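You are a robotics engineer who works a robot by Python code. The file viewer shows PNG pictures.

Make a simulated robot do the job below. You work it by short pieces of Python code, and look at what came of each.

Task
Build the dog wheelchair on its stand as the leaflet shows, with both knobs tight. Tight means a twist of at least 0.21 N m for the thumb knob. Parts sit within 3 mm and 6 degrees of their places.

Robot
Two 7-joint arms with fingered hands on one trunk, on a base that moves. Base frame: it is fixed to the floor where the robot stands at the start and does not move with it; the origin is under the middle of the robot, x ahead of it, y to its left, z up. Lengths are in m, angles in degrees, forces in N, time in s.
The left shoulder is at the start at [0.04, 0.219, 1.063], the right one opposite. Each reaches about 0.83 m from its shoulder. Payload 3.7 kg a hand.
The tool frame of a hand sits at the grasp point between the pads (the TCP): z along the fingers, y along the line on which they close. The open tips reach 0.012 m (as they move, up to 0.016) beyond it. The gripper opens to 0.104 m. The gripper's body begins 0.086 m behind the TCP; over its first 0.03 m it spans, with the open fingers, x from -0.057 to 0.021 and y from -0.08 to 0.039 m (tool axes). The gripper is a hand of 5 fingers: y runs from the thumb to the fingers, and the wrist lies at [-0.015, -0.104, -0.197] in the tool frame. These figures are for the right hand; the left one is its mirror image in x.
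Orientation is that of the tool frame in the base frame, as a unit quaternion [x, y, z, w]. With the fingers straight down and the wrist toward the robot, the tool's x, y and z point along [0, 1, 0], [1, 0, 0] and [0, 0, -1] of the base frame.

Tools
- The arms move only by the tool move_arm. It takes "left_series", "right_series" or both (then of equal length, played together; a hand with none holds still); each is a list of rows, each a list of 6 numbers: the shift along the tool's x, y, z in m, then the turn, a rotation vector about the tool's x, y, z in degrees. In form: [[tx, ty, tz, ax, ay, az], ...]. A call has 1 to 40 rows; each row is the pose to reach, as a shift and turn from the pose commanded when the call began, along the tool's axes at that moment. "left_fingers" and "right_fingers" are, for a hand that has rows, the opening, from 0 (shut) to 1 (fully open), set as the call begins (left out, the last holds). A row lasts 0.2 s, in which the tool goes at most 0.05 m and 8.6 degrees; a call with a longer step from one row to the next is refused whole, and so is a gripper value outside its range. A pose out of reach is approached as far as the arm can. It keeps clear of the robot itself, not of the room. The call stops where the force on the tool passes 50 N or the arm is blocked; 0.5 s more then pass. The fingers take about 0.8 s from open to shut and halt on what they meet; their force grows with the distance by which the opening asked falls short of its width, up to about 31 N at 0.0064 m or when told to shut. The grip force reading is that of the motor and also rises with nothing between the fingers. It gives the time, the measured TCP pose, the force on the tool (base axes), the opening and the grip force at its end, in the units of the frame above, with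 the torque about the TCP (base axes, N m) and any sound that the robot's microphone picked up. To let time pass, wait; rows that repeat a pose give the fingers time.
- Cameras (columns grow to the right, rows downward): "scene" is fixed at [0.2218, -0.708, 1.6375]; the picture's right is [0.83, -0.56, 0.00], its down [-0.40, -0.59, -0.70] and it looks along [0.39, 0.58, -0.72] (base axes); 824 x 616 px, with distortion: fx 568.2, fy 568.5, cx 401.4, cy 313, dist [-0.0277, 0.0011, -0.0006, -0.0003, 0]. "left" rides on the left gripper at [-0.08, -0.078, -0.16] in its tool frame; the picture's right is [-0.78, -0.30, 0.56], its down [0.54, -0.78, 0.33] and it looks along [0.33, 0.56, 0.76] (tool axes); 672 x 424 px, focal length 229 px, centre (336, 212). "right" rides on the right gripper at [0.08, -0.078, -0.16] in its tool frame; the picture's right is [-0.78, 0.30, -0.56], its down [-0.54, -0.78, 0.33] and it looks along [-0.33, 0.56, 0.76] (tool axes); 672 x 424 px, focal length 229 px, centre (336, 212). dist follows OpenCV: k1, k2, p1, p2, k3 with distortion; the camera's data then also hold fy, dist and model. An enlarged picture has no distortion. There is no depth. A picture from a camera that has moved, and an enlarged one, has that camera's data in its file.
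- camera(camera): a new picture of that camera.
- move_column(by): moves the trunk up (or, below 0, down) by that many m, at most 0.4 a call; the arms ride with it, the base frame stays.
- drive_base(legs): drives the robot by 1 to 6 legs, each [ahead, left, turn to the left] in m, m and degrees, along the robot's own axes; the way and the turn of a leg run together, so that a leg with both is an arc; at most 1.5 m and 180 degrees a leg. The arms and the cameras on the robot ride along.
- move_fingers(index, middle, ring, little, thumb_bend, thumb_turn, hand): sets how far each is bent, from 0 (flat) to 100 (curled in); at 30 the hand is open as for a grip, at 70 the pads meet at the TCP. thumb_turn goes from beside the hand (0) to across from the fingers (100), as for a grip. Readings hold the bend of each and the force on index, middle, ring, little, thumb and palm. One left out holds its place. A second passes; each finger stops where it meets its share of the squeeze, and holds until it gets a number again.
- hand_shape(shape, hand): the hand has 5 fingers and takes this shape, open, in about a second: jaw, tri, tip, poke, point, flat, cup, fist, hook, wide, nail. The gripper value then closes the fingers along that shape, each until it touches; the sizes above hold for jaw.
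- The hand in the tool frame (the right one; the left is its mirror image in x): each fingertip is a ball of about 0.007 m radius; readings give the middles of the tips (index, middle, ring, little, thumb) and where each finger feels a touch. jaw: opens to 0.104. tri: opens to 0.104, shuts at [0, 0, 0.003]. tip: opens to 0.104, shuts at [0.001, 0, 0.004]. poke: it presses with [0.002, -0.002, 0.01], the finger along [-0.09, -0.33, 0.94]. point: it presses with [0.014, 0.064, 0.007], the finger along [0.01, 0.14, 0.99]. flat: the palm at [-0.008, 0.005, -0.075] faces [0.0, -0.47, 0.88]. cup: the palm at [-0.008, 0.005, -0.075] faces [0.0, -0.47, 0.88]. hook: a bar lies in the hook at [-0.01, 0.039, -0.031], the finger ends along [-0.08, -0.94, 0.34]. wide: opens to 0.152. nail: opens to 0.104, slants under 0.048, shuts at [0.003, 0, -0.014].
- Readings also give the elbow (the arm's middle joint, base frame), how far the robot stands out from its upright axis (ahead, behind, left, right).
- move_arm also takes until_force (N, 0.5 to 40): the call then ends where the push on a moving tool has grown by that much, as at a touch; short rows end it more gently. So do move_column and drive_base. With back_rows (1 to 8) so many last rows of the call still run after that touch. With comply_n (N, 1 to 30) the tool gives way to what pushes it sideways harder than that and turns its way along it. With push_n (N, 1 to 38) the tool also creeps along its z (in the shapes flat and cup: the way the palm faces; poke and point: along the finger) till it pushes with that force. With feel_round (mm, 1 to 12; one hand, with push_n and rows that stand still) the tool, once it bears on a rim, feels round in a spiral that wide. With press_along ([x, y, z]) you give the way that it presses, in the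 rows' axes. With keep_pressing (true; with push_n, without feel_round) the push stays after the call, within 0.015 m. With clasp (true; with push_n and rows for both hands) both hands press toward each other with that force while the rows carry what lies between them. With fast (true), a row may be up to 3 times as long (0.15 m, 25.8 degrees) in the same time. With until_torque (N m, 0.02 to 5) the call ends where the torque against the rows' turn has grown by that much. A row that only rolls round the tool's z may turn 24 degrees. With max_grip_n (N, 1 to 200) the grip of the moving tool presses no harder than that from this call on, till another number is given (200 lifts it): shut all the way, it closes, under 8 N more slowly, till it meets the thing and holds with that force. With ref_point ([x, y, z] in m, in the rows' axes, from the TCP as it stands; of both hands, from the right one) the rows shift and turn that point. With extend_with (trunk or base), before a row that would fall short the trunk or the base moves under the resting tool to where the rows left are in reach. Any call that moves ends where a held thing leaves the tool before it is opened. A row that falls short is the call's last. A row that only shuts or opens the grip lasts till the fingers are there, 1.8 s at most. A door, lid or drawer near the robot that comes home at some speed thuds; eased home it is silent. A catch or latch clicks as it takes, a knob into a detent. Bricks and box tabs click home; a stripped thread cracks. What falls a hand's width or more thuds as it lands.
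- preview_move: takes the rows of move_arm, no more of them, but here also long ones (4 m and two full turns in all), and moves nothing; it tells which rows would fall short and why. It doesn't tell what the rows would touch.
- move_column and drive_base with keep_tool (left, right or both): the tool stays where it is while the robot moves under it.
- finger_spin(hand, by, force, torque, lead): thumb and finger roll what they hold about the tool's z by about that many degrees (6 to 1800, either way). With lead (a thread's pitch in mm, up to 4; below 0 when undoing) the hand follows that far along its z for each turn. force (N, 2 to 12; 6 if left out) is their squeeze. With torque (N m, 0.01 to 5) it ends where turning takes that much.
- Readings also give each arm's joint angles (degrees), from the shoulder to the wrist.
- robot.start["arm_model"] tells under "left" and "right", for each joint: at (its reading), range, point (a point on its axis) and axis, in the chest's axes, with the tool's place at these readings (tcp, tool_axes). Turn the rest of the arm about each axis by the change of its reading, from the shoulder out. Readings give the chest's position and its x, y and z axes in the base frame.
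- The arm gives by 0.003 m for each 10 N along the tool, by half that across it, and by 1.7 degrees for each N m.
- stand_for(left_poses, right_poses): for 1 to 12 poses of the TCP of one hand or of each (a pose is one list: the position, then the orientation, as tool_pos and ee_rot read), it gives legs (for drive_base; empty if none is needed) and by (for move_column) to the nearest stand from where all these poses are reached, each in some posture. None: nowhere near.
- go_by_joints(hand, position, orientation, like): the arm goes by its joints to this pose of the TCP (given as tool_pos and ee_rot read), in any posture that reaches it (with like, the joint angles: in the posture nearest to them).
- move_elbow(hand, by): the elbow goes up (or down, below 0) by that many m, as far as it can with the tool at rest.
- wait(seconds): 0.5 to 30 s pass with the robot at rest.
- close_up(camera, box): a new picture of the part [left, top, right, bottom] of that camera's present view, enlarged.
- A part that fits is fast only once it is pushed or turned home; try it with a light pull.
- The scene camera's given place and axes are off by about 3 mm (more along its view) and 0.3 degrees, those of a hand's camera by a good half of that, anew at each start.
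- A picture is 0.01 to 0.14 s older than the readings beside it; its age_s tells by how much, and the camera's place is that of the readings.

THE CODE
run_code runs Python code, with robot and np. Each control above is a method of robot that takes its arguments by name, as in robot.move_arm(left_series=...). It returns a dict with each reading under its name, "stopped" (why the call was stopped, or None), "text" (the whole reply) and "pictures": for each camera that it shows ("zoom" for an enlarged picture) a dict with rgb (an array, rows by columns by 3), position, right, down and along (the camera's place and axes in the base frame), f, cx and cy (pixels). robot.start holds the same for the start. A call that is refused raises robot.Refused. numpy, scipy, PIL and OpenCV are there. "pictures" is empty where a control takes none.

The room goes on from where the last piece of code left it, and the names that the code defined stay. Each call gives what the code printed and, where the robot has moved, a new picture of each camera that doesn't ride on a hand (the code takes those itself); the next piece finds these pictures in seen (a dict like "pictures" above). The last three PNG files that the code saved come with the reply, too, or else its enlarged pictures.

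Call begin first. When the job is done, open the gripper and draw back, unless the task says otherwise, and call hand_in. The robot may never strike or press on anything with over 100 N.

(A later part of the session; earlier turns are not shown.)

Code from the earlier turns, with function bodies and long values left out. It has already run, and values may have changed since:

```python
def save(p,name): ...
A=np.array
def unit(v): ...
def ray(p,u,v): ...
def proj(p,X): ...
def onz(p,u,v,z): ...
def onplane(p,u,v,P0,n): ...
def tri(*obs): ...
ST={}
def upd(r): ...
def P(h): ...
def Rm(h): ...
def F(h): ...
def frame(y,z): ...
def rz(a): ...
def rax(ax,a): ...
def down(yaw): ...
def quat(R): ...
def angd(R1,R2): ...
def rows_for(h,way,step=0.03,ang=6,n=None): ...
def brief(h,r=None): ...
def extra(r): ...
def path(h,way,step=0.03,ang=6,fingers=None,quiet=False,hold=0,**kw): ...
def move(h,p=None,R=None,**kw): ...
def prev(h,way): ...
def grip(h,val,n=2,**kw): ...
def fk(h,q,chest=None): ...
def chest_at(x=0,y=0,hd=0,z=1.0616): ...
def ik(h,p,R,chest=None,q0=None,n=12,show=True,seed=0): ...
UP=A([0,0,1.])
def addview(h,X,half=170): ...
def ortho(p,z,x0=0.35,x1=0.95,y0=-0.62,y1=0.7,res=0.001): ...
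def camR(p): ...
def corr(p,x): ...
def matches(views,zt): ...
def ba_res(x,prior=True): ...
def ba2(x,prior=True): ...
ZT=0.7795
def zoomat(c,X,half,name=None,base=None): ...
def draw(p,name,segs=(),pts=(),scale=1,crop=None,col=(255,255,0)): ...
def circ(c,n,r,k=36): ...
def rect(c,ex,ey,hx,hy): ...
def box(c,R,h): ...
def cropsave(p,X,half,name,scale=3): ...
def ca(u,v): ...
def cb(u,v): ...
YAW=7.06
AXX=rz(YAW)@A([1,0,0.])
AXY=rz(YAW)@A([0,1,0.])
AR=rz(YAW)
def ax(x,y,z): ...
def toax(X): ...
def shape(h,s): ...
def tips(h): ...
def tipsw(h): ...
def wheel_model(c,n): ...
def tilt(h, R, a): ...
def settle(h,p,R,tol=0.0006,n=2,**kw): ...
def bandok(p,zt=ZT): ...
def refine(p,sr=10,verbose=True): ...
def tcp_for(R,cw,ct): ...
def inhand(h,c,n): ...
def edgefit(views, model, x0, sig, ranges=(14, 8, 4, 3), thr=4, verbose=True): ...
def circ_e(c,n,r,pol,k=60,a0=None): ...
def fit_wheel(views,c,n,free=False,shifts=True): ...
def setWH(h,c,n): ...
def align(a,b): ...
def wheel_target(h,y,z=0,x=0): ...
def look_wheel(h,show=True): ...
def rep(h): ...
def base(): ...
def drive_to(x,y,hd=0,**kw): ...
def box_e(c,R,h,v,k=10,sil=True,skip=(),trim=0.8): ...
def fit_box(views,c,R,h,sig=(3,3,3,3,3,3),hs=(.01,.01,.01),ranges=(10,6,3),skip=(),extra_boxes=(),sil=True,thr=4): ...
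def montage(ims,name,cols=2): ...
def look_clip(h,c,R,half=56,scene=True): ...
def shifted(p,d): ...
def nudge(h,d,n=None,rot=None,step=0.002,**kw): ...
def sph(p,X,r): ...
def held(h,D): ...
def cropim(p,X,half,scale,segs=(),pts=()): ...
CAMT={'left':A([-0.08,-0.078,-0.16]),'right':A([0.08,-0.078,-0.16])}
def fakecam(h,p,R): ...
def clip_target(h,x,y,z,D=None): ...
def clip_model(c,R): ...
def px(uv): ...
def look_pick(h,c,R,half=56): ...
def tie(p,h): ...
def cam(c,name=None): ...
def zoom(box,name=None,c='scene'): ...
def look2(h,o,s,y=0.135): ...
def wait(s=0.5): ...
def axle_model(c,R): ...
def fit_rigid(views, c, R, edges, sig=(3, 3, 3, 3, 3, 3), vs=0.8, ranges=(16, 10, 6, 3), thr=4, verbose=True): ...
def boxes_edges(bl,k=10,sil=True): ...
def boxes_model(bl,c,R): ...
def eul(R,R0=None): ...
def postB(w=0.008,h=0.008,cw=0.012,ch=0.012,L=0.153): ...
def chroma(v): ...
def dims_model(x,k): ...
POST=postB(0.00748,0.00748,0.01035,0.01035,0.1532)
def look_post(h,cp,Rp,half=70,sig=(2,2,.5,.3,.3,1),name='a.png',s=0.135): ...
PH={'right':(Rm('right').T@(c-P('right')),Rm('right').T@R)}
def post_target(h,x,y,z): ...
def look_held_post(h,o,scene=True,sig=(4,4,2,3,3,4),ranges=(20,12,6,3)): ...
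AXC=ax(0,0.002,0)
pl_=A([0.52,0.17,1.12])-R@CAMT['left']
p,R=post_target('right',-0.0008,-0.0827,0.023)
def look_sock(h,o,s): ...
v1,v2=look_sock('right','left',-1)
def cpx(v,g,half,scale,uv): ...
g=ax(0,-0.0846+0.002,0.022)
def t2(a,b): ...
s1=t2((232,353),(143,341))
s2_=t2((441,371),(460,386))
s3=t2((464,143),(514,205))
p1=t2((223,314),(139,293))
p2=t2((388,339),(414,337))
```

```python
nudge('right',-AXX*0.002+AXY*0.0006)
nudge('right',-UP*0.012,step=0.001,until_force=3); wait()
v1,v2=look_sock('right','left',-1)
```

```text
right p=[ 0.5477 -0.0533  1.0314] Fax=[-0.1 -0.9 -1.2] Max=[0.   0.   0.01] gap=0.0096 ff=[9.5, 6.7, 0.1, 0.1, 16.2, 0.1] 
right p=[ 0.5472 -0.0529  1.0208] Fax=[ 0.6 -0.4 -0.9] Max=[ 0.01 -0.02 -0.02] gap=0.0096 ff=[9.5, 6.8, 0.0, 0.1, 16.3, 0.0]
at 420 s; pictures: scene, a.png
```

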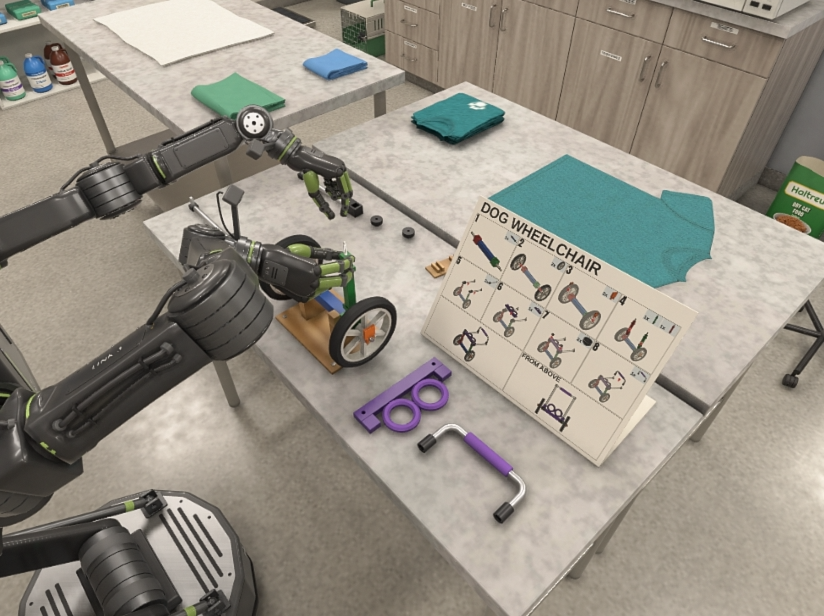

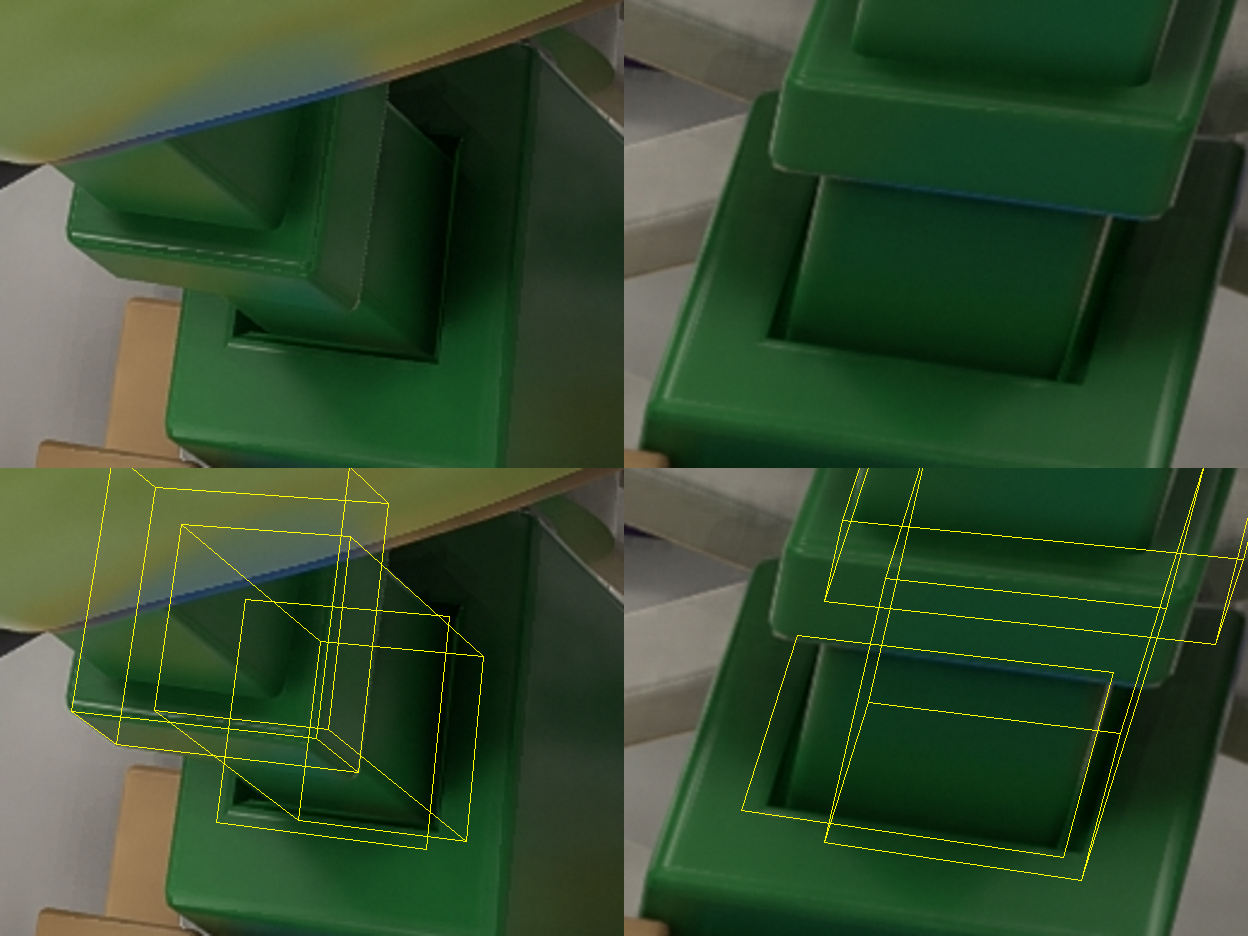

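```python
nudge('right',-UP*0.024,step=0.001,until_force=3); wait()
for i in range(8):
    r=nudge('right',-UP*0.0012,step=0.0007,hold=1); print('    ',tips('right')[[0,1,4],0])
    if F('right')[2]>7 or 'heard' in r['text']: break
v1,v2=look_sock('right','left',-1)
```

```text
right p=[ 0.5478 -0.0513  1.0019] Fax=[-0.7 -0.1  1.6] Max=[-0.03  0.   -0.01] gap=0.0096 ff=[9.9, 6.9, 0.0, 0.0, 15.8, 0.1] STOP stopped in row 22 (right hand): the force on the tool changed by as much as was asked; the
   >> heard: snap
right p=[ 0.5476 -0.0514  1.0017] Fax=[-0.5 -0.7  4.5] Max=[ 0.    0.01 -0.02] gap=0.0091 ff=[9.5, 7.4, 0.1, 0.0, 15.4, 0.0] 
     [ 0.0089 -0.0093  0.0003]
right p=[ 0.5478 -0.0513  1.0016] Fax=[ 0.2 -1.4  6.4] Max=[-0.02 -0.01 -0.01] gap=0.0092 ff=[9.8, 8.6, 0.0, 0.0, 15.5, 0.1] 
     [ 0.0089 -0.0093  0.0003]
right p=[ 0.5481 -0.0514  1.0016] Fax=[-1.7 -0.4  8.5] Max=[-0.   -0.03  0.  ] gap=0.0092 ff=[9.8, 8.6, 0.0, 0.0, 15.7, 0.1] 
     [ 0.0089 -0.0077  0.0003]
at 428 s; pictures: scene, a.png
```

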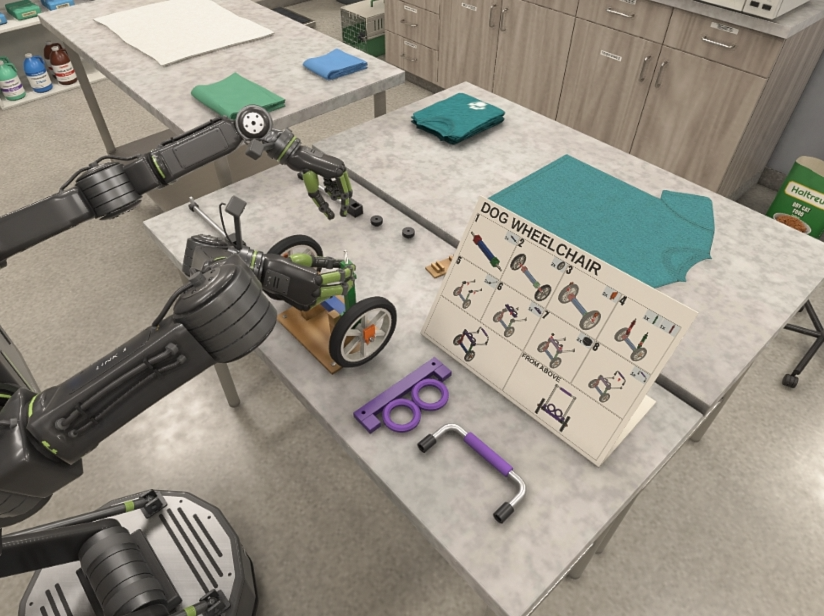

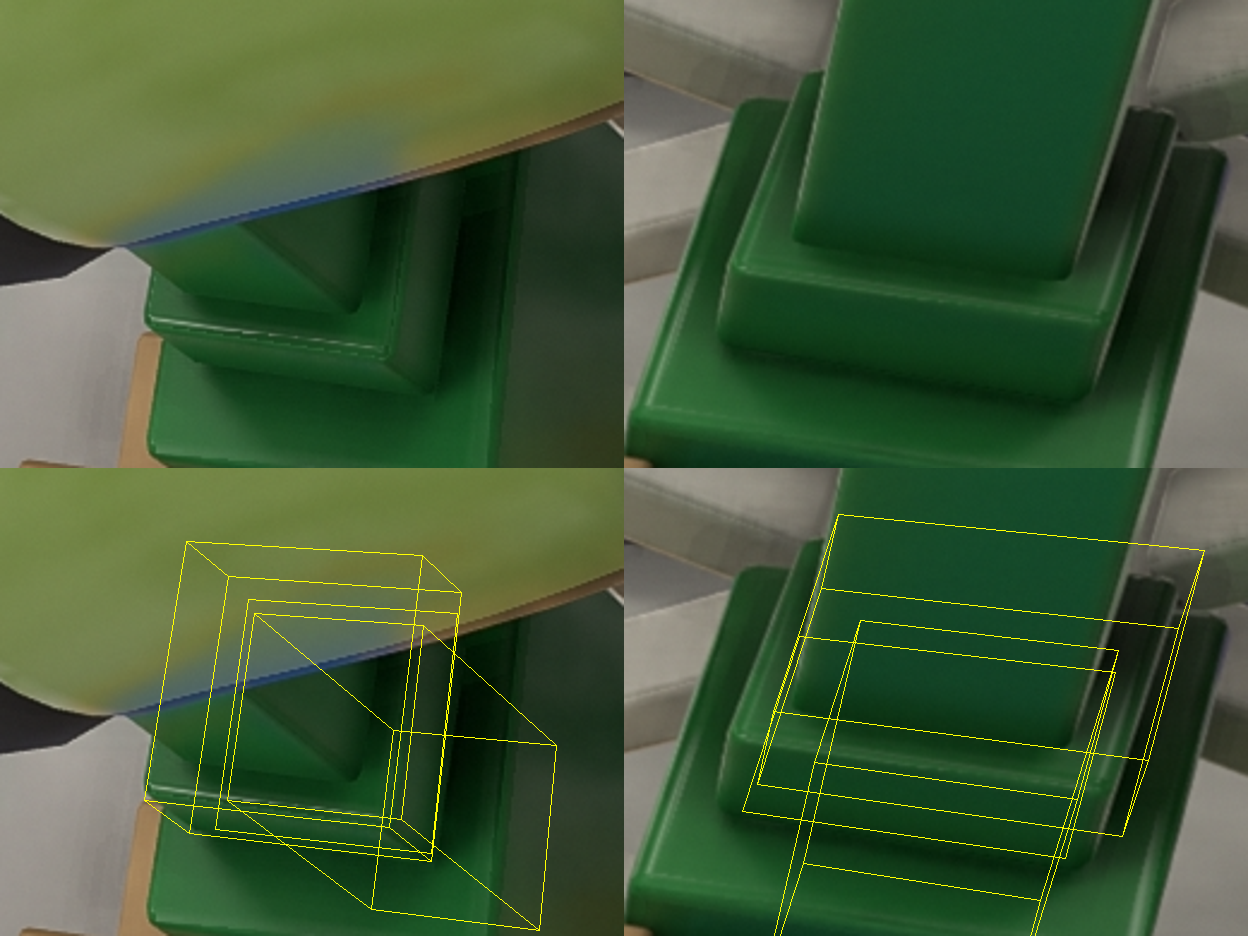

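```python
def ease(h,lim=1.0,n=8,d=0.0012):
    for i in range(n):
        if F(h)[2]<lim: break
        nudge(h,UP*d,step=0.0007,hold=1)
ease('right')
grip('right',0.38,n=3)
nudge('right',-AXX*0.035+UP*0.01,step=0.004,until_force=2.5)
move('right',P('right')-AXX*0.04+UP*0.05,None,step=0.02)
move('right',[0.45,-0.28,1.08],tilt('right',frame([0.5,-0.85,0],[0.85,0.5,0]),40),step=0.02)
move('left',[0.56,0.30,1.0],down(-10),step=0.02)
move('left',[0.40,0.46,0.93],down(YAW),step=0.02); wait()
rp=A([0.44,0.35,0.79])
r1=zoomat('left',rp,150,'a.png'); r3=zoomat('scene',rp,69,'b.png')
z=zoomat('scene',ax(0,-0.05,0.07),100); draw(z,'c.png',boxes_model(POST,ax(0,-0.083,-0.011),AR));
```

```text
right p=[ 0.5479 -0.0513  1.0016] Fax=[-0.3 -2.4  5.1] Max=[-0.   -0.01  0.01] gap=0.0092 ff=[9.8, 7.8, 0.1, 0.0, 15.5, 0.1] 
right p=[ 0.5481 -0.0515  1.0018] Fax=[-0.1  0.2  4.5] Max=[-0.02  0.02 -0.04] gap=0.0093 ff=[9.4, 6.8, 0.1, 0.0, 15.7, 0.0] 
right p=[ 0.5478 -0.0516  1.0019] Fax=[-0.7 -0.2  1.8] Max=[-0.   -0.03  0.01] gap=0.0093 ff=[9.3, 6.4, 0.0, 0.0, 15.5, 0.1] 
right p=[ 0.5479 -0.0514  1.0023] Fax=[-0.8 -0.6  0.1] Max=[ 0.03 -0.01  0.01] gap=0.0093 ff=[9.4, 6.4, 0.0, 0.1, 15.4, 0.1] 
right t=432.5 p=[ 0.5477 -0.0515  1.0022] F=[ 0.5  0.4 -0.1] M=[0.01 0.   0.01] gap=0.0398 grip=0.0 j=[ 115.   18. -120.  107. -132.  106.   23.]
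   >> right joints allow a turn about the tool's z of: [240.0, -60.0]
right p=[ 0.5121 -0.0575  1.0113] Fax=[ 1.  -0.9  0.2] Max=[-0.03 -0.01 -0.01] gap=0.0405 ff=[0.1, 0.0, 0.0, 0.1, 0.0, 0.0] 
right t=436.3 p=[ 0.4729 -0.0626  1.0627] F=[-0.2  0.3  0.6] M=[ 0.   -0.02  0.03] gap=0.0405 grip=0.0 j=[ 135.   16. -124.  120. -113.  104.   31.]
   >> right joints allow a turn about the tool's z of: [190.0, -70.0]
   err mm [ 0.5 -0.2  1.4] deg None
right t=439.5 p=[ 0.4505 -0.279   1.0792] F=[-0.5  0.3  1.2] M=[-0.02  0.01 -0.02] gap=0.0405 grip=0.0 j=[ 146.   84. -117.  131. -121.   83.  -52.]
   >> right joints allow a turn about the tool's z of: [260.0, -70.0]
   err mm [ 0.5  1.  -0.8] deg 0.32
left t=442.1 p=[0.561  0.3023 1.    ] F=[0.5 0.5 0. ] M=[ 0.01 -0.02  0.03] gap=0.0081 grip=0.1 j=[ 92.  34. -67.  70.  72. -78.  17.]
   >> left joints allow a turn about the tool's z of: [50.0, -100.0]
   err mm [1.  2.3 0. ] deg 0.16
left t=445.1 p=[0.3987 0.4602 0.9288] F=[ 0.4 -0.2 -0.8] M=[-0.04  0.01 -0.01] gap=0.0081 grip=0.0 j=[ 77.  74. -63. 106.  71. -73.  32.]
   >> left joints allow a turn about the tool's z of: [120.0, -170.0]
   err mm [-1.3  0.2 -1.2] deg 0.14
at 446 s; pictures: scene, a.png, b.png, c.png
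```

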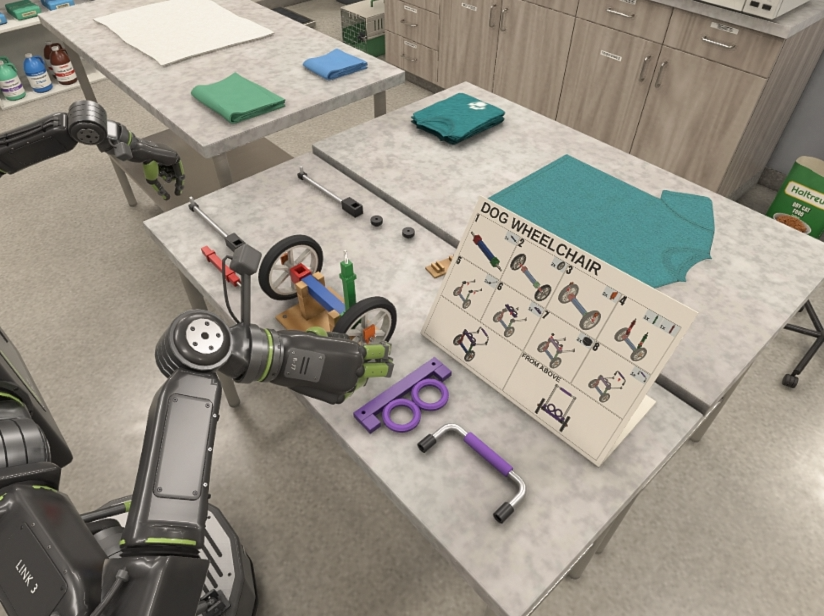

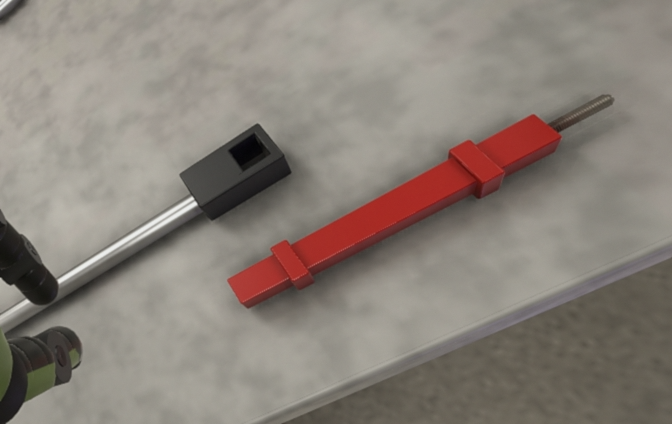

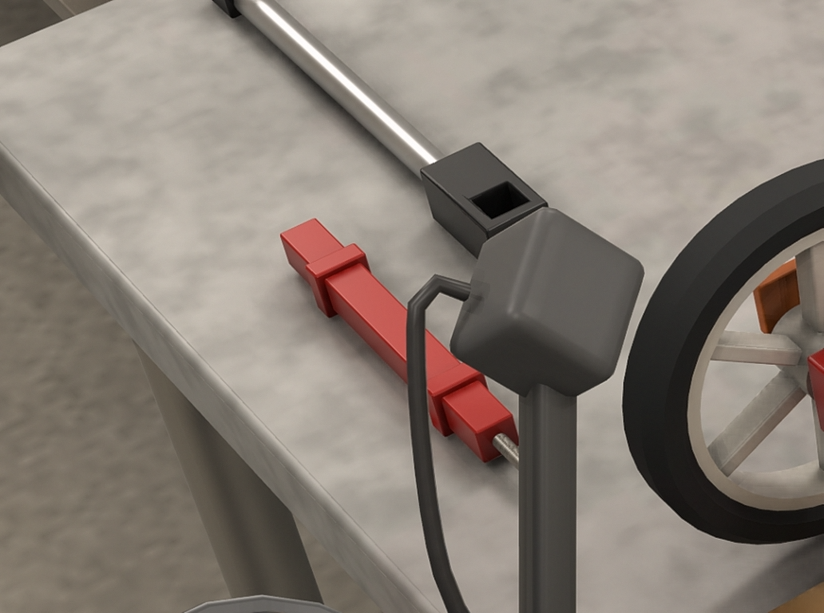

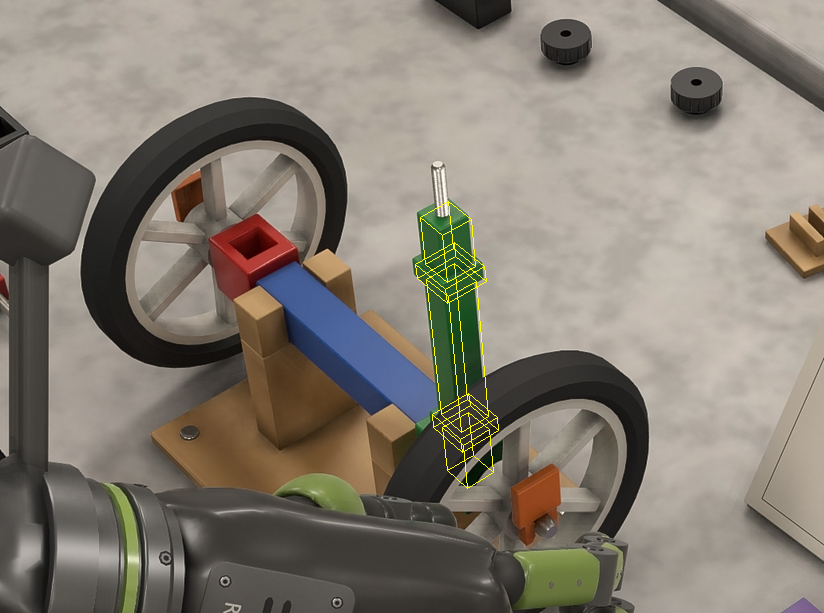

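```python
move('right',[0.40,-0.35,1.0],down(0),step=0.02); wait()
r1=zoomat('left',rp,150); r3=zoomat('scene',rp,69)
b=(onz(r1,227,281,ZT+0.0185)+onz(r1,241,302,ZT+0.0185))/2; t=(onz(r1,533,114,ZT+0.0185)+onz(r1,561,135,ZT+0.0185))/2; print(b,t,np.linalg.norm(t-b))
zc_=unit(t-b); Rp=np.column_stack([np.cross(UP,zc_),UP,zc_]); cp=b-UP*0.0075
cp,Rp,sh=fit_rigid([chroma(r1),chroma(r3)],cp,Rp,boxes_edges(POST,k=14),sig=(3,3,2,.3,.3,2),ranges=(14,10,6,3),thr=2); print(cp,Rp[:,2],sh*1000)
montage([draw(v,None,boxes_model(POST,cp+s,Rp)) for v,s in zip([r1,r3],sh)],'b.png')
cp=cp+sh[0]
shape('left','tri'); grip('left',0.36,n=1)
pyaw=np.degrees(np.arctan2(Rp[1,2],Rp[0,2]))+90; print(pyaw)
Rg=tilt('left',down(pyaw),20); ct=cp+Rp[:,2]*0.141; pg=ct-Rg@A([0,0,0.0035])
print('wrist',pg+Rg@A([0.015,-0.104,-0.197]),'camera',pg+Rg@CAMT['left'])
move('left',pg+UP*0.10,Rg,step=0.02)
move('left',pg+UP*0.03,Rg,step=0.01); wait()
c,R=look_post('left',cp,Rp)
```

```text
right t=449.2 p=[ 0.4004 -0.3521  1.0006] F=[-1.2 -0.1 -0.5] M=[0.   0.01 0.03] gap=0.0405 grip=0.1 j=[ 140.   91. -113.  116.  -98.   84. -149.]
   >> right joints allow a turn about the tool's z of: [130.0, -10.0]
   err mm [ 0.4 -2.1  0.6] deg 0.2
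[0.418  0.4137 0.798 ] [0.4365 0.2597 0.798 ] 0.15518532901856635
edgefit n 506 med px 0.34 inl 0.85 x [ 0.392 -3.54   2.638  0.08   1.232 -0.086 -1.205  2.035  0.018  0.173 -0.322  0.057]
[0.4184 0.4102 0.7931] [ 0.1178 -0.993  -0.0039] [[-1.2053  2.0354  0.0175]
 [ 0.1734 -0.3216  0.0569]]
tri 0.0966 [[-0.008, 0.0557, 0.0042], [0.0091, 0.0559, 0.0037], [0.0256, -0.0074, -0.0544], [0.0359, -0.0075, -0.0629], [0.0001, -0.0577, 0.0016]]
left t=452.6 p=[0.3978 0.459  0.9303] F=[-1.1 -0.2  0. ] M=[-0.03  0.   -0.02] gap=0.0376 grip=0.0 j=[ 77.  74. -63. 106.  71. -73.  32.]
   >> left joints allow a turn about the tool's z of: [120.0, -170.0]
6.767362995631203
wrist [0.3369 0.2059 0.9861] camera [0.3718 0.1328 0.9189]
left t=455.2 p=[0.4338 0.2699 0.8982] F=[-0.2 -0.6  0.1] M=[-0.01 -0.02  0.01] gap=0.0379 grip=0.2 j=[  84.   38.  -78.  111.   47. -101.   58.]
   >> left joints allow a turn about the tool's z of: [180.0, -130.0]
   err mm [-0.1 -1.1  2.3] deg 0.17
left t=458.0 p=[0.4336 0.2716 0.8242] F=[0.9 0.4 0. ] M=[0.02 0.03 0.02] gap=0.0379 grip=0.1 j=[ 76.  39. -83. 110.  38. -95.  61.]
   >> left joints allow a turn about the tool's z of: [210.0, -130.0]
   err mm [-0.3  0.6 -1.7] deg 0.17
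edgefit n 115 med px 0.25 inl 0.89 x [-0.466 -2.626 -1.012  0.134 -0.133  0.014 -0.    -0.    -0.   ]
shift [-0.5 -2.6 -1. ] tips in post frame [[26.4, 26.9, 145.3], [26.3, 32.6, 128.7], [-26.6, 30.2, 137.8]]
at 459 s; pictures: scene, b.png, a.png
```

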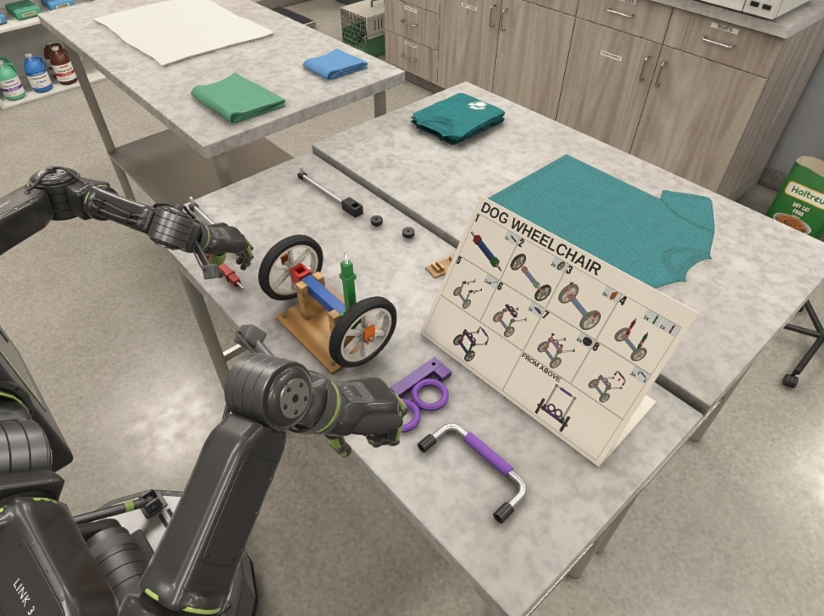

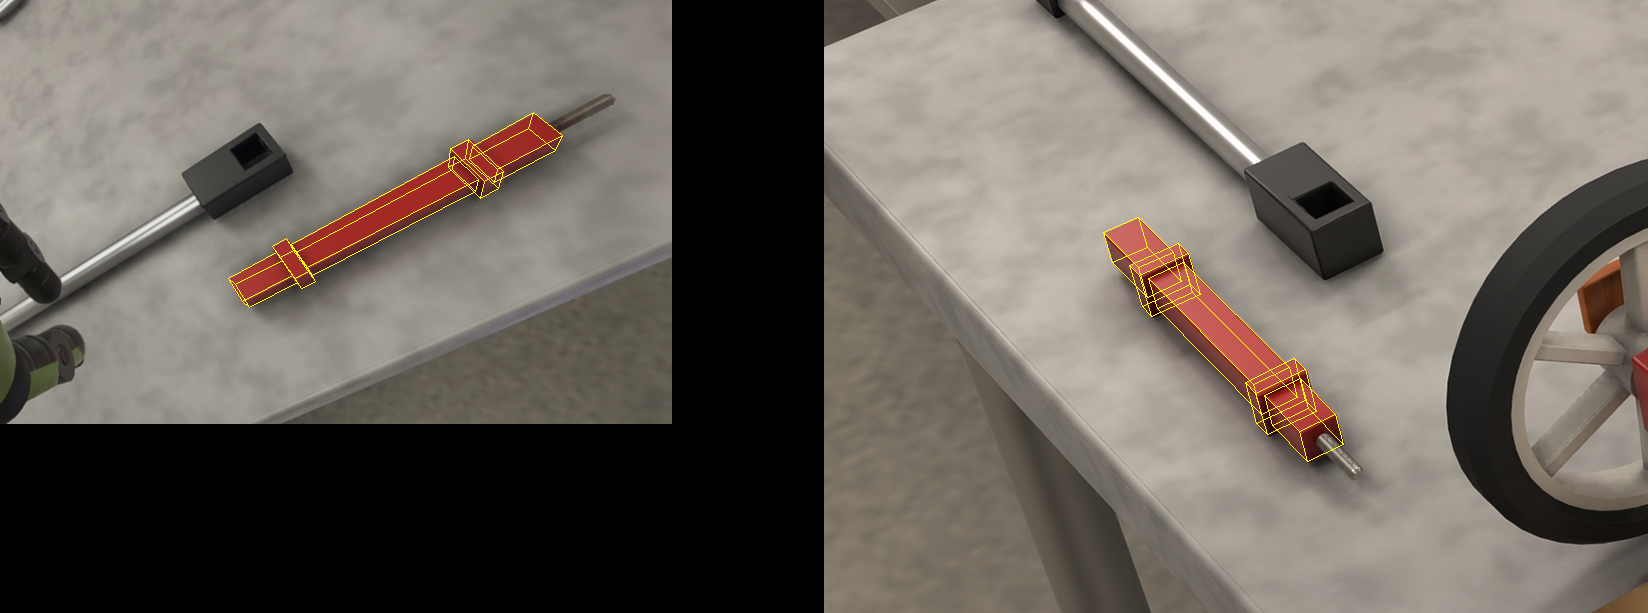

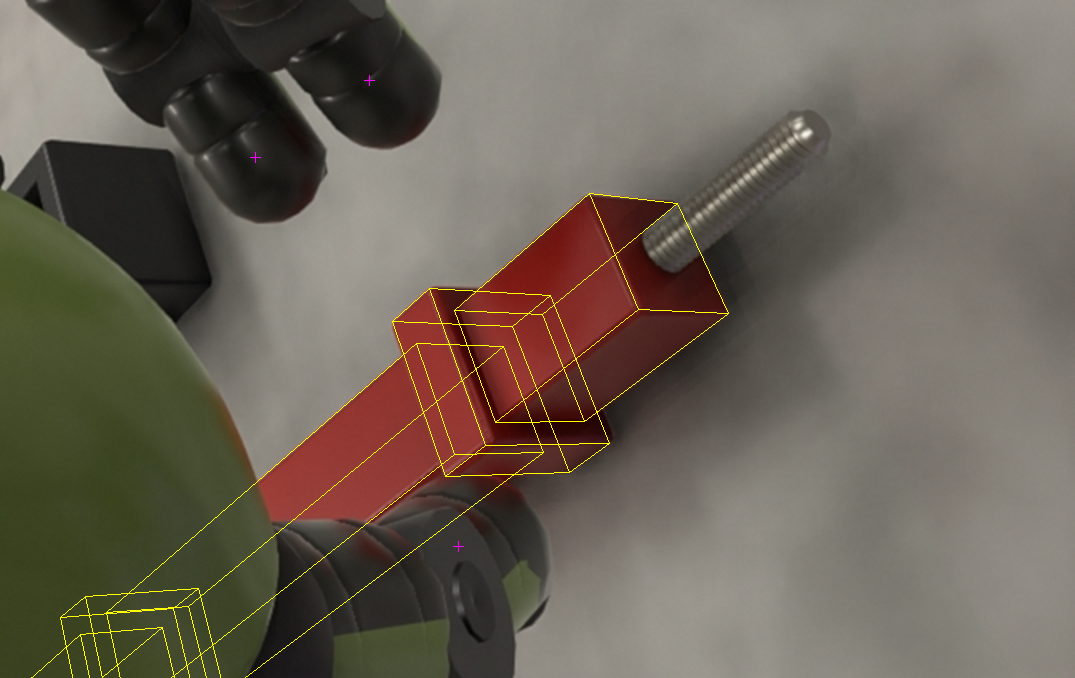

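```python
def center_on_post(h,c,R,up=0.0,s=0.1405):
    loc=(tipsw(h)[[0,1,4]]-c)@R; mid=((loc[0]+loc[1])/2+loc[2])/2; return R@(A([0,up,s])-mid)
dl=center_on_post('left',c,R,0.0005); print(dl)
nudge('left',A([dl[0],dl[1],0])); nudge('left',A([0,0,dl[2]]),step=0.003,until_force=3); wait()
c,R=look_post('left',c,R)
dl=center_on_post('left',c,R,0.0); print(dl); assert np.linalg.norm(dl)<0.004
nudge('left',dl,until_force=3)
grip('left',0.0,n=4,max_grip_n=7)
grip('left',0.0,n=3,max_grip_n=18); print(ST['left_finger forces'],ST['left_touch']); wait()
c,R=look_post('left',c,R)
PH['left']=(Rm('left').T@(c-P('left')),Rm('left').T@R)
```

```text
[-0.     -0.0029 -0.0295]
left p=[0.4349 0.2687 0.8256] Fax=[0.  0.4 1.1] Max=[ 0.01 -0.01 -0.02] gap=0.0379 ff=[0.0, 0.0, 0.0, 0.0, 0.1, 0.1] 
left p=[0.4342 0.2706 0.7953] Fax=[-0.6  0.4  1.1] Max=[ 0.04 -0.07  0.01] gap=0.0378 ff=[1.0, 0.0, 0.0, 0.0, 0.0, 0.0] 
edgefit n 92 med px 0.19 inl 0.9 x [-0.34   0.455 -0.256 -0.073 -0.376  0.1   -0.     0.    -0.   ]
shift [-0.3  0.5 -0.3] tips in post frame [[27.8, -2.8, 148.3], [27.3, 3.3, 130.8], [-25.6, 1.1, 139.8]]
[-0.0009 -0.001  -0.0007]
left p=[0.4342 0.2705 0.796 ] Fax=[0.4 0.6 1.1] Max=[ 0.   -0.05  0.04] gap=0.0379 ff=[2.1, 0.0, 0.1, 0.0, 0.1, 0.0] 
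left t=465.1 p=[0.4336 0.2695 0.7959] F=[0.6 0.2 2.5] M=[ 0.    0.02 -0.02] gap=0.0107 grip=7.1 j=[ 73.  38. -84. 109.  34. -93.  63.]
   >> left joints allow a turn about the tool's z of: [210.0, -120.0]
left t=465.9 p=[0.4336 0.2699 0.796 ] F=[0.4 0.1 3.1] M=[ 0.   -0.06  0.  ] gap=0.0087 grip=17.9 j=[ 73.  38. -84. 109.  34. -93.  63.]
   >> left joints allow a turn about the tool's z of: [210.0, -120.0]
[10.8, 9.0, 0.0, 0.0, 17.5, 0.0] [[-0.0104, 0.0057, 0.0043], [0.0086, 0.0061, 0.0045], None, None, [-0.0006, -0.0107, 0.0031]]
edgefit n 60 med px 0.49 inl 0.67 x [-0.104  1.348 -0.022  0.089 -0.138 -1.335 -0.     0.    -0.   ]
shift [-0.1  1.3 -0. ] tips in post frame [[13.7, -1.5, 150.5], [13.8, 4.1, 133.2], [-10.5, 1.5, 142.8]]
at 466 s; pictures: scene, a.png
```

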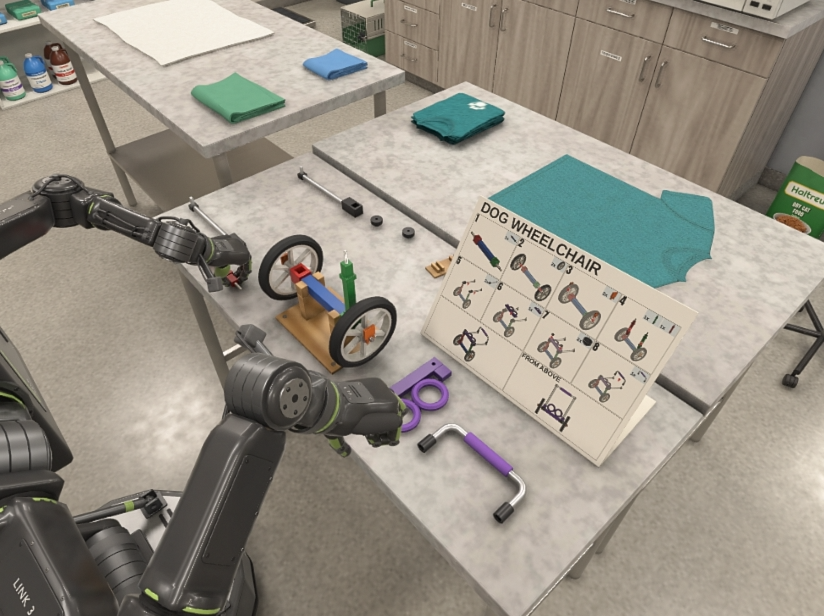

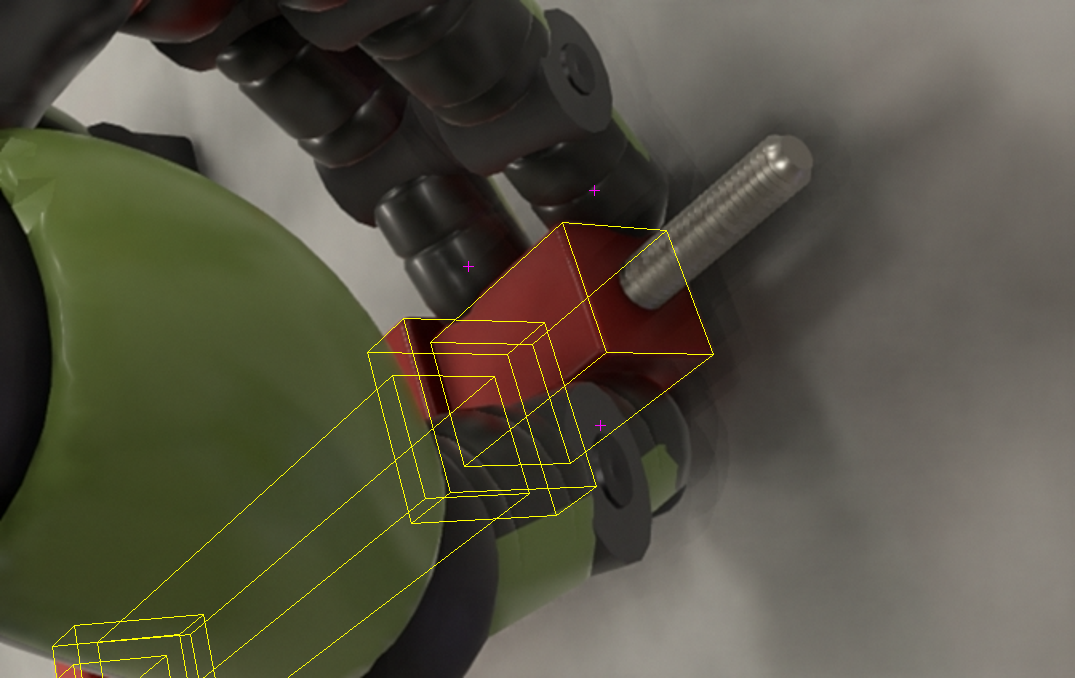

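```python
grip('left',0.26,n=3)
nudge('left',UP*0.0018-R[:,2]*0.0008)
grip('left',0.0,n=4,max_grip_n=7)
grip('left',0.0,n=3,max_grip_n=18); print(ST['left_finger forces'],ST['left_touch']); wait()
c,R=look_post('left',c,R)
PH['left']=(Rm('left').T@(c-P('left')),Rm('left').T@R)
nudge('left',UP*0.02,step=0.004); wait(); print(F('left'),ST['left_moment'],ST['left_touch'])
c,R=held('left',PH); c,R=look_post('left',c,R,sig=(2,2,2,4,4,4),name='b.png'); print(R[:,2],R[:,1])
```

```text
left t=468.1 p=[0.4339 0.2699 0.7962] F=[1.4 0.1 3.4] M=[-0.05 -0.09  0.04] gap=0.0269 grip=0.1 j=[ 73.  38. -84. 109.  34. -93.  63.]
   >> left joints allow a turn about the tool's z of: [210.0, -120.0]
left p=[0.4333 0.2711 0.7977] Fax=[0.  0.2 0.6] Max=[-0.01 -0.05  0.03] gap=0.0259 ff=[0.0, 0.0, 0.0, 0.0, 0.0, 0.0] 
left t=470.6 p=[0.4335 0.271  0.798 ] F=[ 0.1  0.4 -0.2] M=[ 0.02  0.01 -0.01] gap=0.0099 grip=7.1 j=[ 73.  38. -84. 109.  35. -93.  62.]
   >> left joints allow a turn about the tool's z of: [210.0, -120.0]
left t=471.3 p=[0.4337 0.2708 0.798 ] F=[0.  0.4 1. ] M=[-0.01 -0.01 -0.02] gap=0.0098 grip=17.7 j=[ 73.  38. -84. 109.  35. -93.  62.]
   >> left joints allow a turn about the tool's z of: [210.0, -120.0]
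[9.2, 8.2, 0.0, 0.0, 17.1, 0.0] [[-0.0085, 0.0078, 0.0039], [0.0099, 0.0089, 0.0066], None, None, [-0.0007, -0.0081, 0.0035]]
edgefit n 71 med px 0.34 inl 0.73 x [-1.635 -0.901  0.612 -0.621  0.007  1.405 -0.    -0.     0.   ]
shift [-1.6 -0.9  0.6] tips in post frame [[14.1, -1.8, 148.1], [15.1, 4.2, 131.7], [-10.6, 1.2, 140.9]]
left p=[0.4335 0.2694 0.8169] Fax=[ 0.3  0.5 -1.2] Max=[-0.09 -0.03  0.02] gap=0.0096 ff=[9.4, 7.7, 0.0, 0.1, 17.1, 0.1] 
[-0.6 -0.1 -1. ] [-0.05, 0.02, -0.02] [[-0.009, 0.0082, 0.0044], [0.0099, 0.0095, 0.006], None, None, [-0.0007, -0.0095, 0.0027]]
edgefit n 58 med px 0.28 inl 0.72 x [-1.876 -0.44  -5.387 -2.319  0.048  0.5   -0.    -0.    -0.   ]
shift [-1.9 -0.4 -5.4] tips in post frame [[14.4, -2.4, 147.6], [15.5, 4.3, 131.6], [-10.2, 0.7, 140.4]]
[ 0.1323 -0.9905  0.0385] [0.0068 0.0397 0.9992]
at 474 s; pictures: scene, a.png, b.png
```

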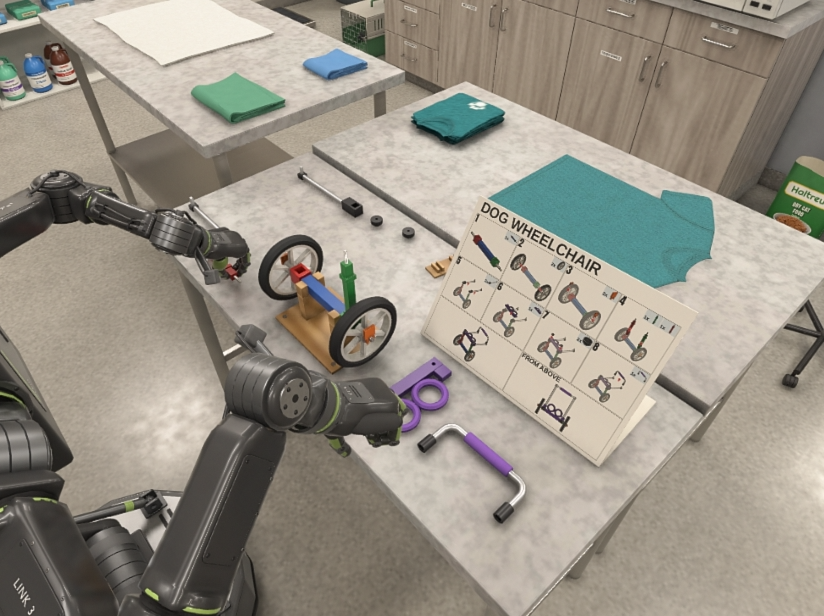

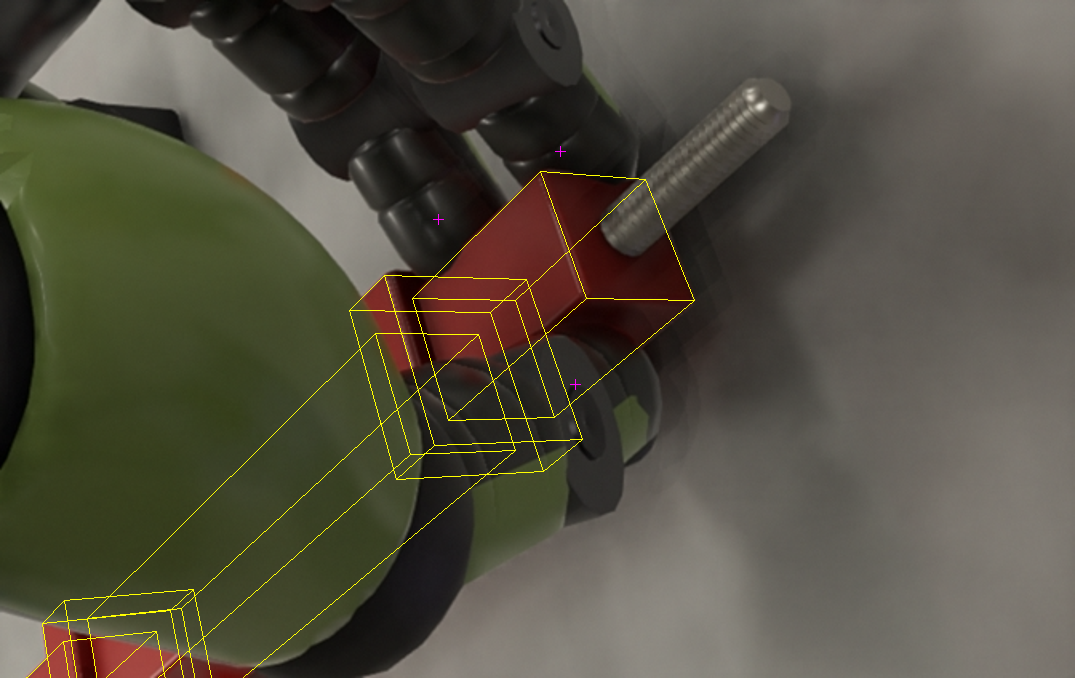

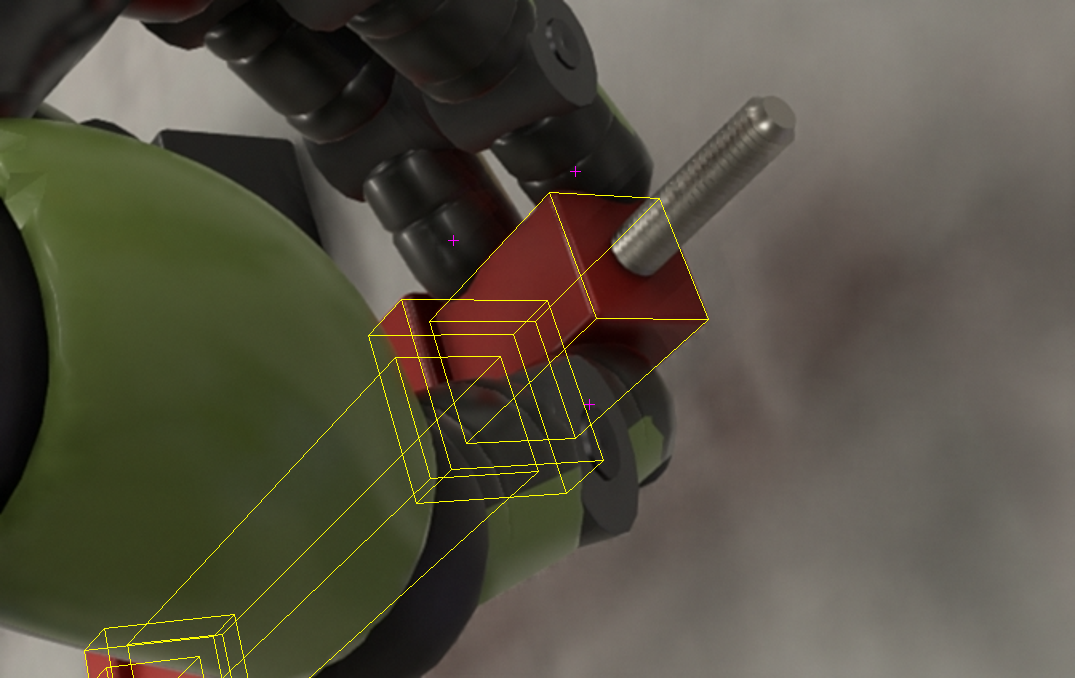

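```python
PH['left']=(Rm('left').T@(c-P('left')),Rm('left').T@R)
Rup=tilt('left',frame(AXY,AXX),20)
way=[([0.44,0.29,0.97],None),([0.51,0.31,1.11],Rup)]
prev('left',way)
path('left',way,step=0.015,ang=4.5); wait(); print(ST['left_elbow'],ST['left_touch'])
drive_to(-0.04,-0.10,7); brief('left')
def look_held_post(h,o=None,sig=(4,4,2,3,3,4),ranges=(24,14,8,4,3)):
    c,R=held(h,PH); m=c+R[:,2]*0.07
    vs=[zoomat(h,m,120),zoomat('scene',m,75)]+([zoomat(o,m,130)] if o else [])
    c,R,sh=fit_rigid([chroma(v) for v in vs],c,R,boxes_edges(POST,k=14),sig=sig,ranges=ranges,thr=2)
    print('bottom',(toax(c)*1000).round(1),'axis',(AR.T@R[:,2]).round(3),'yaw',((np.degrees(np.arctan2(R[1,0],R[0,0]))-YAW+45)%90-45).round(1))
    PH[h]=(Rm(h).T@(c+sh[0]-P(h)),Rm(h).T@R)
    montage([draw(v,None,boxes_model(POST,c+s,R)+axle_model(AXC,AR)[:2]) for v,s in zip(vs,sh)],'a.png'); return c,R,vs,sh
c,R,vs,sh=look_held_post('left')
```

```text
every row is in reach
left fingertips at the last pose, as now bent (base frame): [[0.516, 0.323, 1.116], [0.51, 0.324, 1.099], [0.442, 0.297, 1.108], [0.433, 0.295, 1.098], [0.515, 0.298, 1.108]]
left t=481.9 p=[0.5102 0.311  1.1078] F=[ 0.3 -0.5 -0.4] M=[0.   0.01 0.03] gap=0.0095 grip=17.8 j=[  98.   34.  -82.  108.   24. -116.  164.]
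   >> left joints allow a turn about the tool's z of: [360.0, 0.0]
[0.2072, 0.4477, 1.1115] [[-0.0081, 0.0065, 0.0037], [0.0095, 0.0082, 0.0041], None, None, [0.0002, -0.0082, 0.0024]]
base [-0.0413 -0.107   6.8   ] None
left t=484.2 p=[0.5223 0.1776 1.1091] F=[-0.2 -0.6 -0.3] M=[0. 0. 0.] gap=0.0085 grip=17.6 j=[  98.   34.  -82.  108.   24. -116.  164.]
edgefit n 386 med px 0.28 inl 0.83 x [-5.871  2.473 -2.063  1.662  2.2    0.498  2.585  2.445  0.253 -0.396 -0.33  -0.082]
bottom [  0.9 146.5 101.4] axis [-0.    -0.021  1.   ] yaw -0.5
at 484 s; pictures: scene, a.png
```

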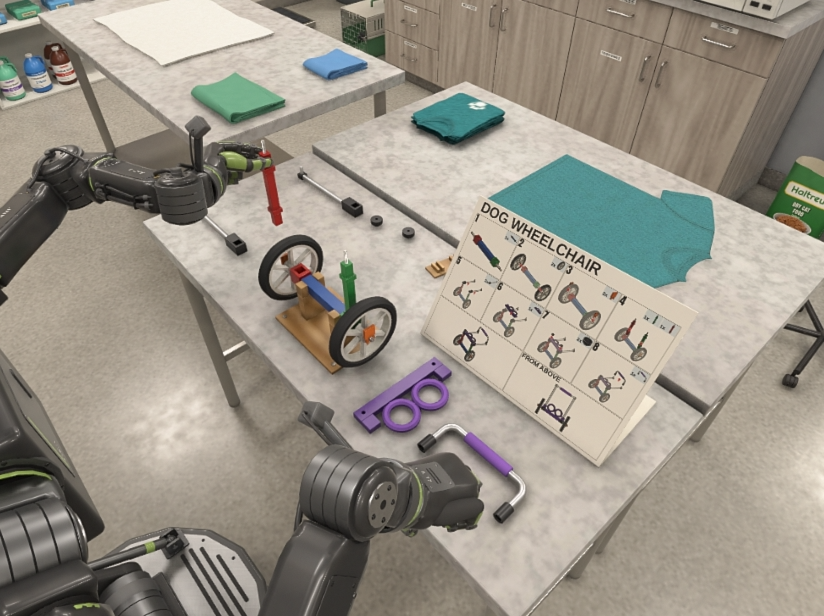

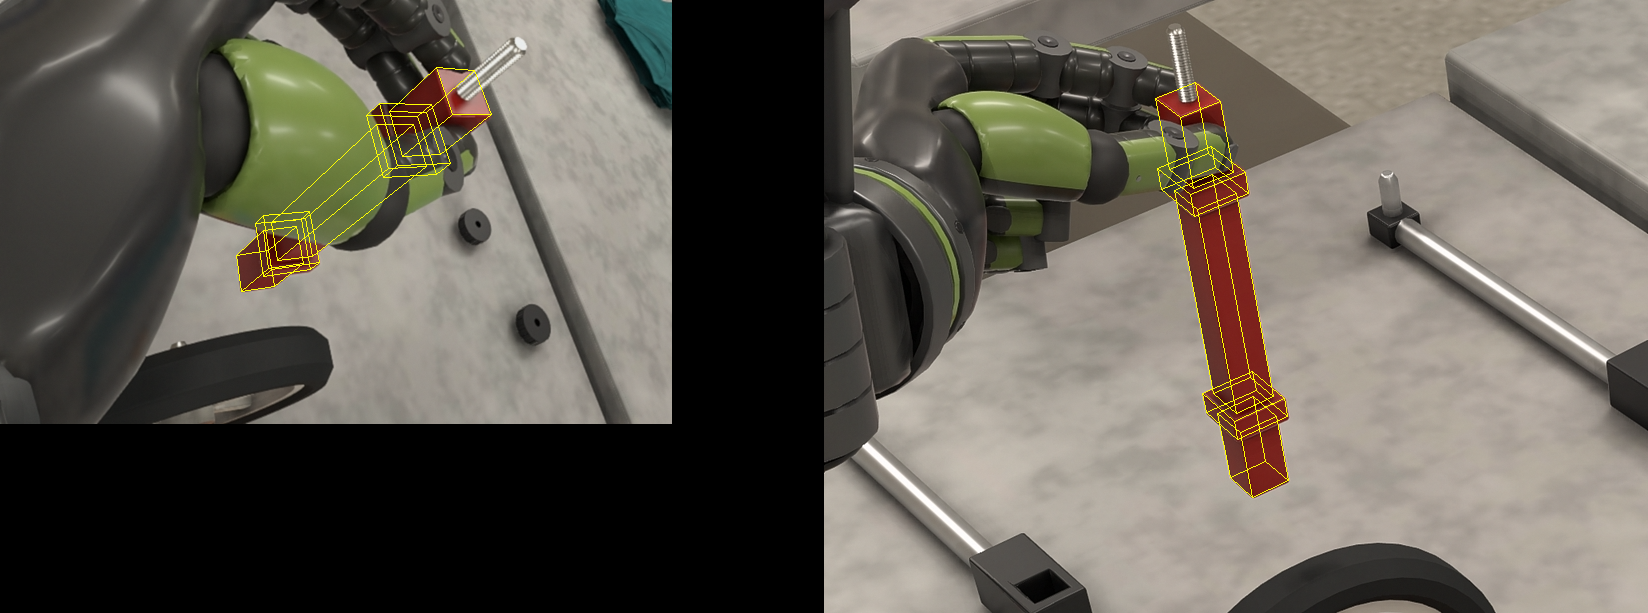

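```python
p,R=post_target('left',0,0.0866,0.04); pf,_=post_target('left',0,0.0866,-0.012)
prev('left',[(p+UP*0.06,R),(p,R),(pf,R)])
ik('left',pf,R,n=10)
for b in [(-0.12,-0.10,7),(-0.1,-0.2,20),(-0.12,-0.05,25)]:
    print(b); ik('left',pf,R,chest_at(*b,1.055),n=1)
```

```text
left hand would fall short: row 1, 2, 3 (row 1: joint 6, 7 at its end (1 is at the shoulder); short by 0.028 m and 1.0 degrees; another posture of the arm reaches the last pose; with extend_with the robot looks for a place from which the rows are in reach)
left fingertips at the last pose, as now bent (base frame): [[0.531, 0.133, 1.002], [0.524, 0.131, 0.985], [0.457, 0.106, 0.994], [0.448, 0.103, 0.985], [0.529, 0.107, 0.993]]
  q [ 37.  -9. -26. 106. 126.  95. -65.] margin 14 elbow [0.18 0.09 0.83] wrist [ 0.35 -0.01  1.05]
  q [ 39.  -6. -28. 106. -52. -98. 117.] margin 17 elbow [0.19 0.1  0.84] wrist [ 0.35 -0.01  1.05]
  q [ 110.   20. -117.  106. -139.  107.   20.] margin 8 elbow [0.25 0.24 1.16] wrist [ 0.35 -0.01  1.05]
  q [ 121.   13. -131.  106.   53.  -96. -150.] margin 16 elbow [0.24 0.2  1.22] wrist [ 0.35 -0.01  1.05]
(-0.12, -0.1, 7)
  q [  70.   13.  -62.   85.  -10. -107.  152.] margin 8 elbow [0.18 0.21 0.96] wrist [ 0.35 -0.01  1.05]
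(-0.1, -0.2, 20)
  q [ 77.  14. -71.  81.   1. -93. 156.] margin 16 elbow [0.13 0.18 0.99] wrist [ 0.35 -0.01  1.05]
(-0.12, -0.05, 25)
  q [ 77. -18. -70.  57.  -7. -95. 157.] margin 5 elbow [0.14 0.18 1.  ] wrist [ 0.35 -0.01  1.05]
at 484 s; pictures: scene
```

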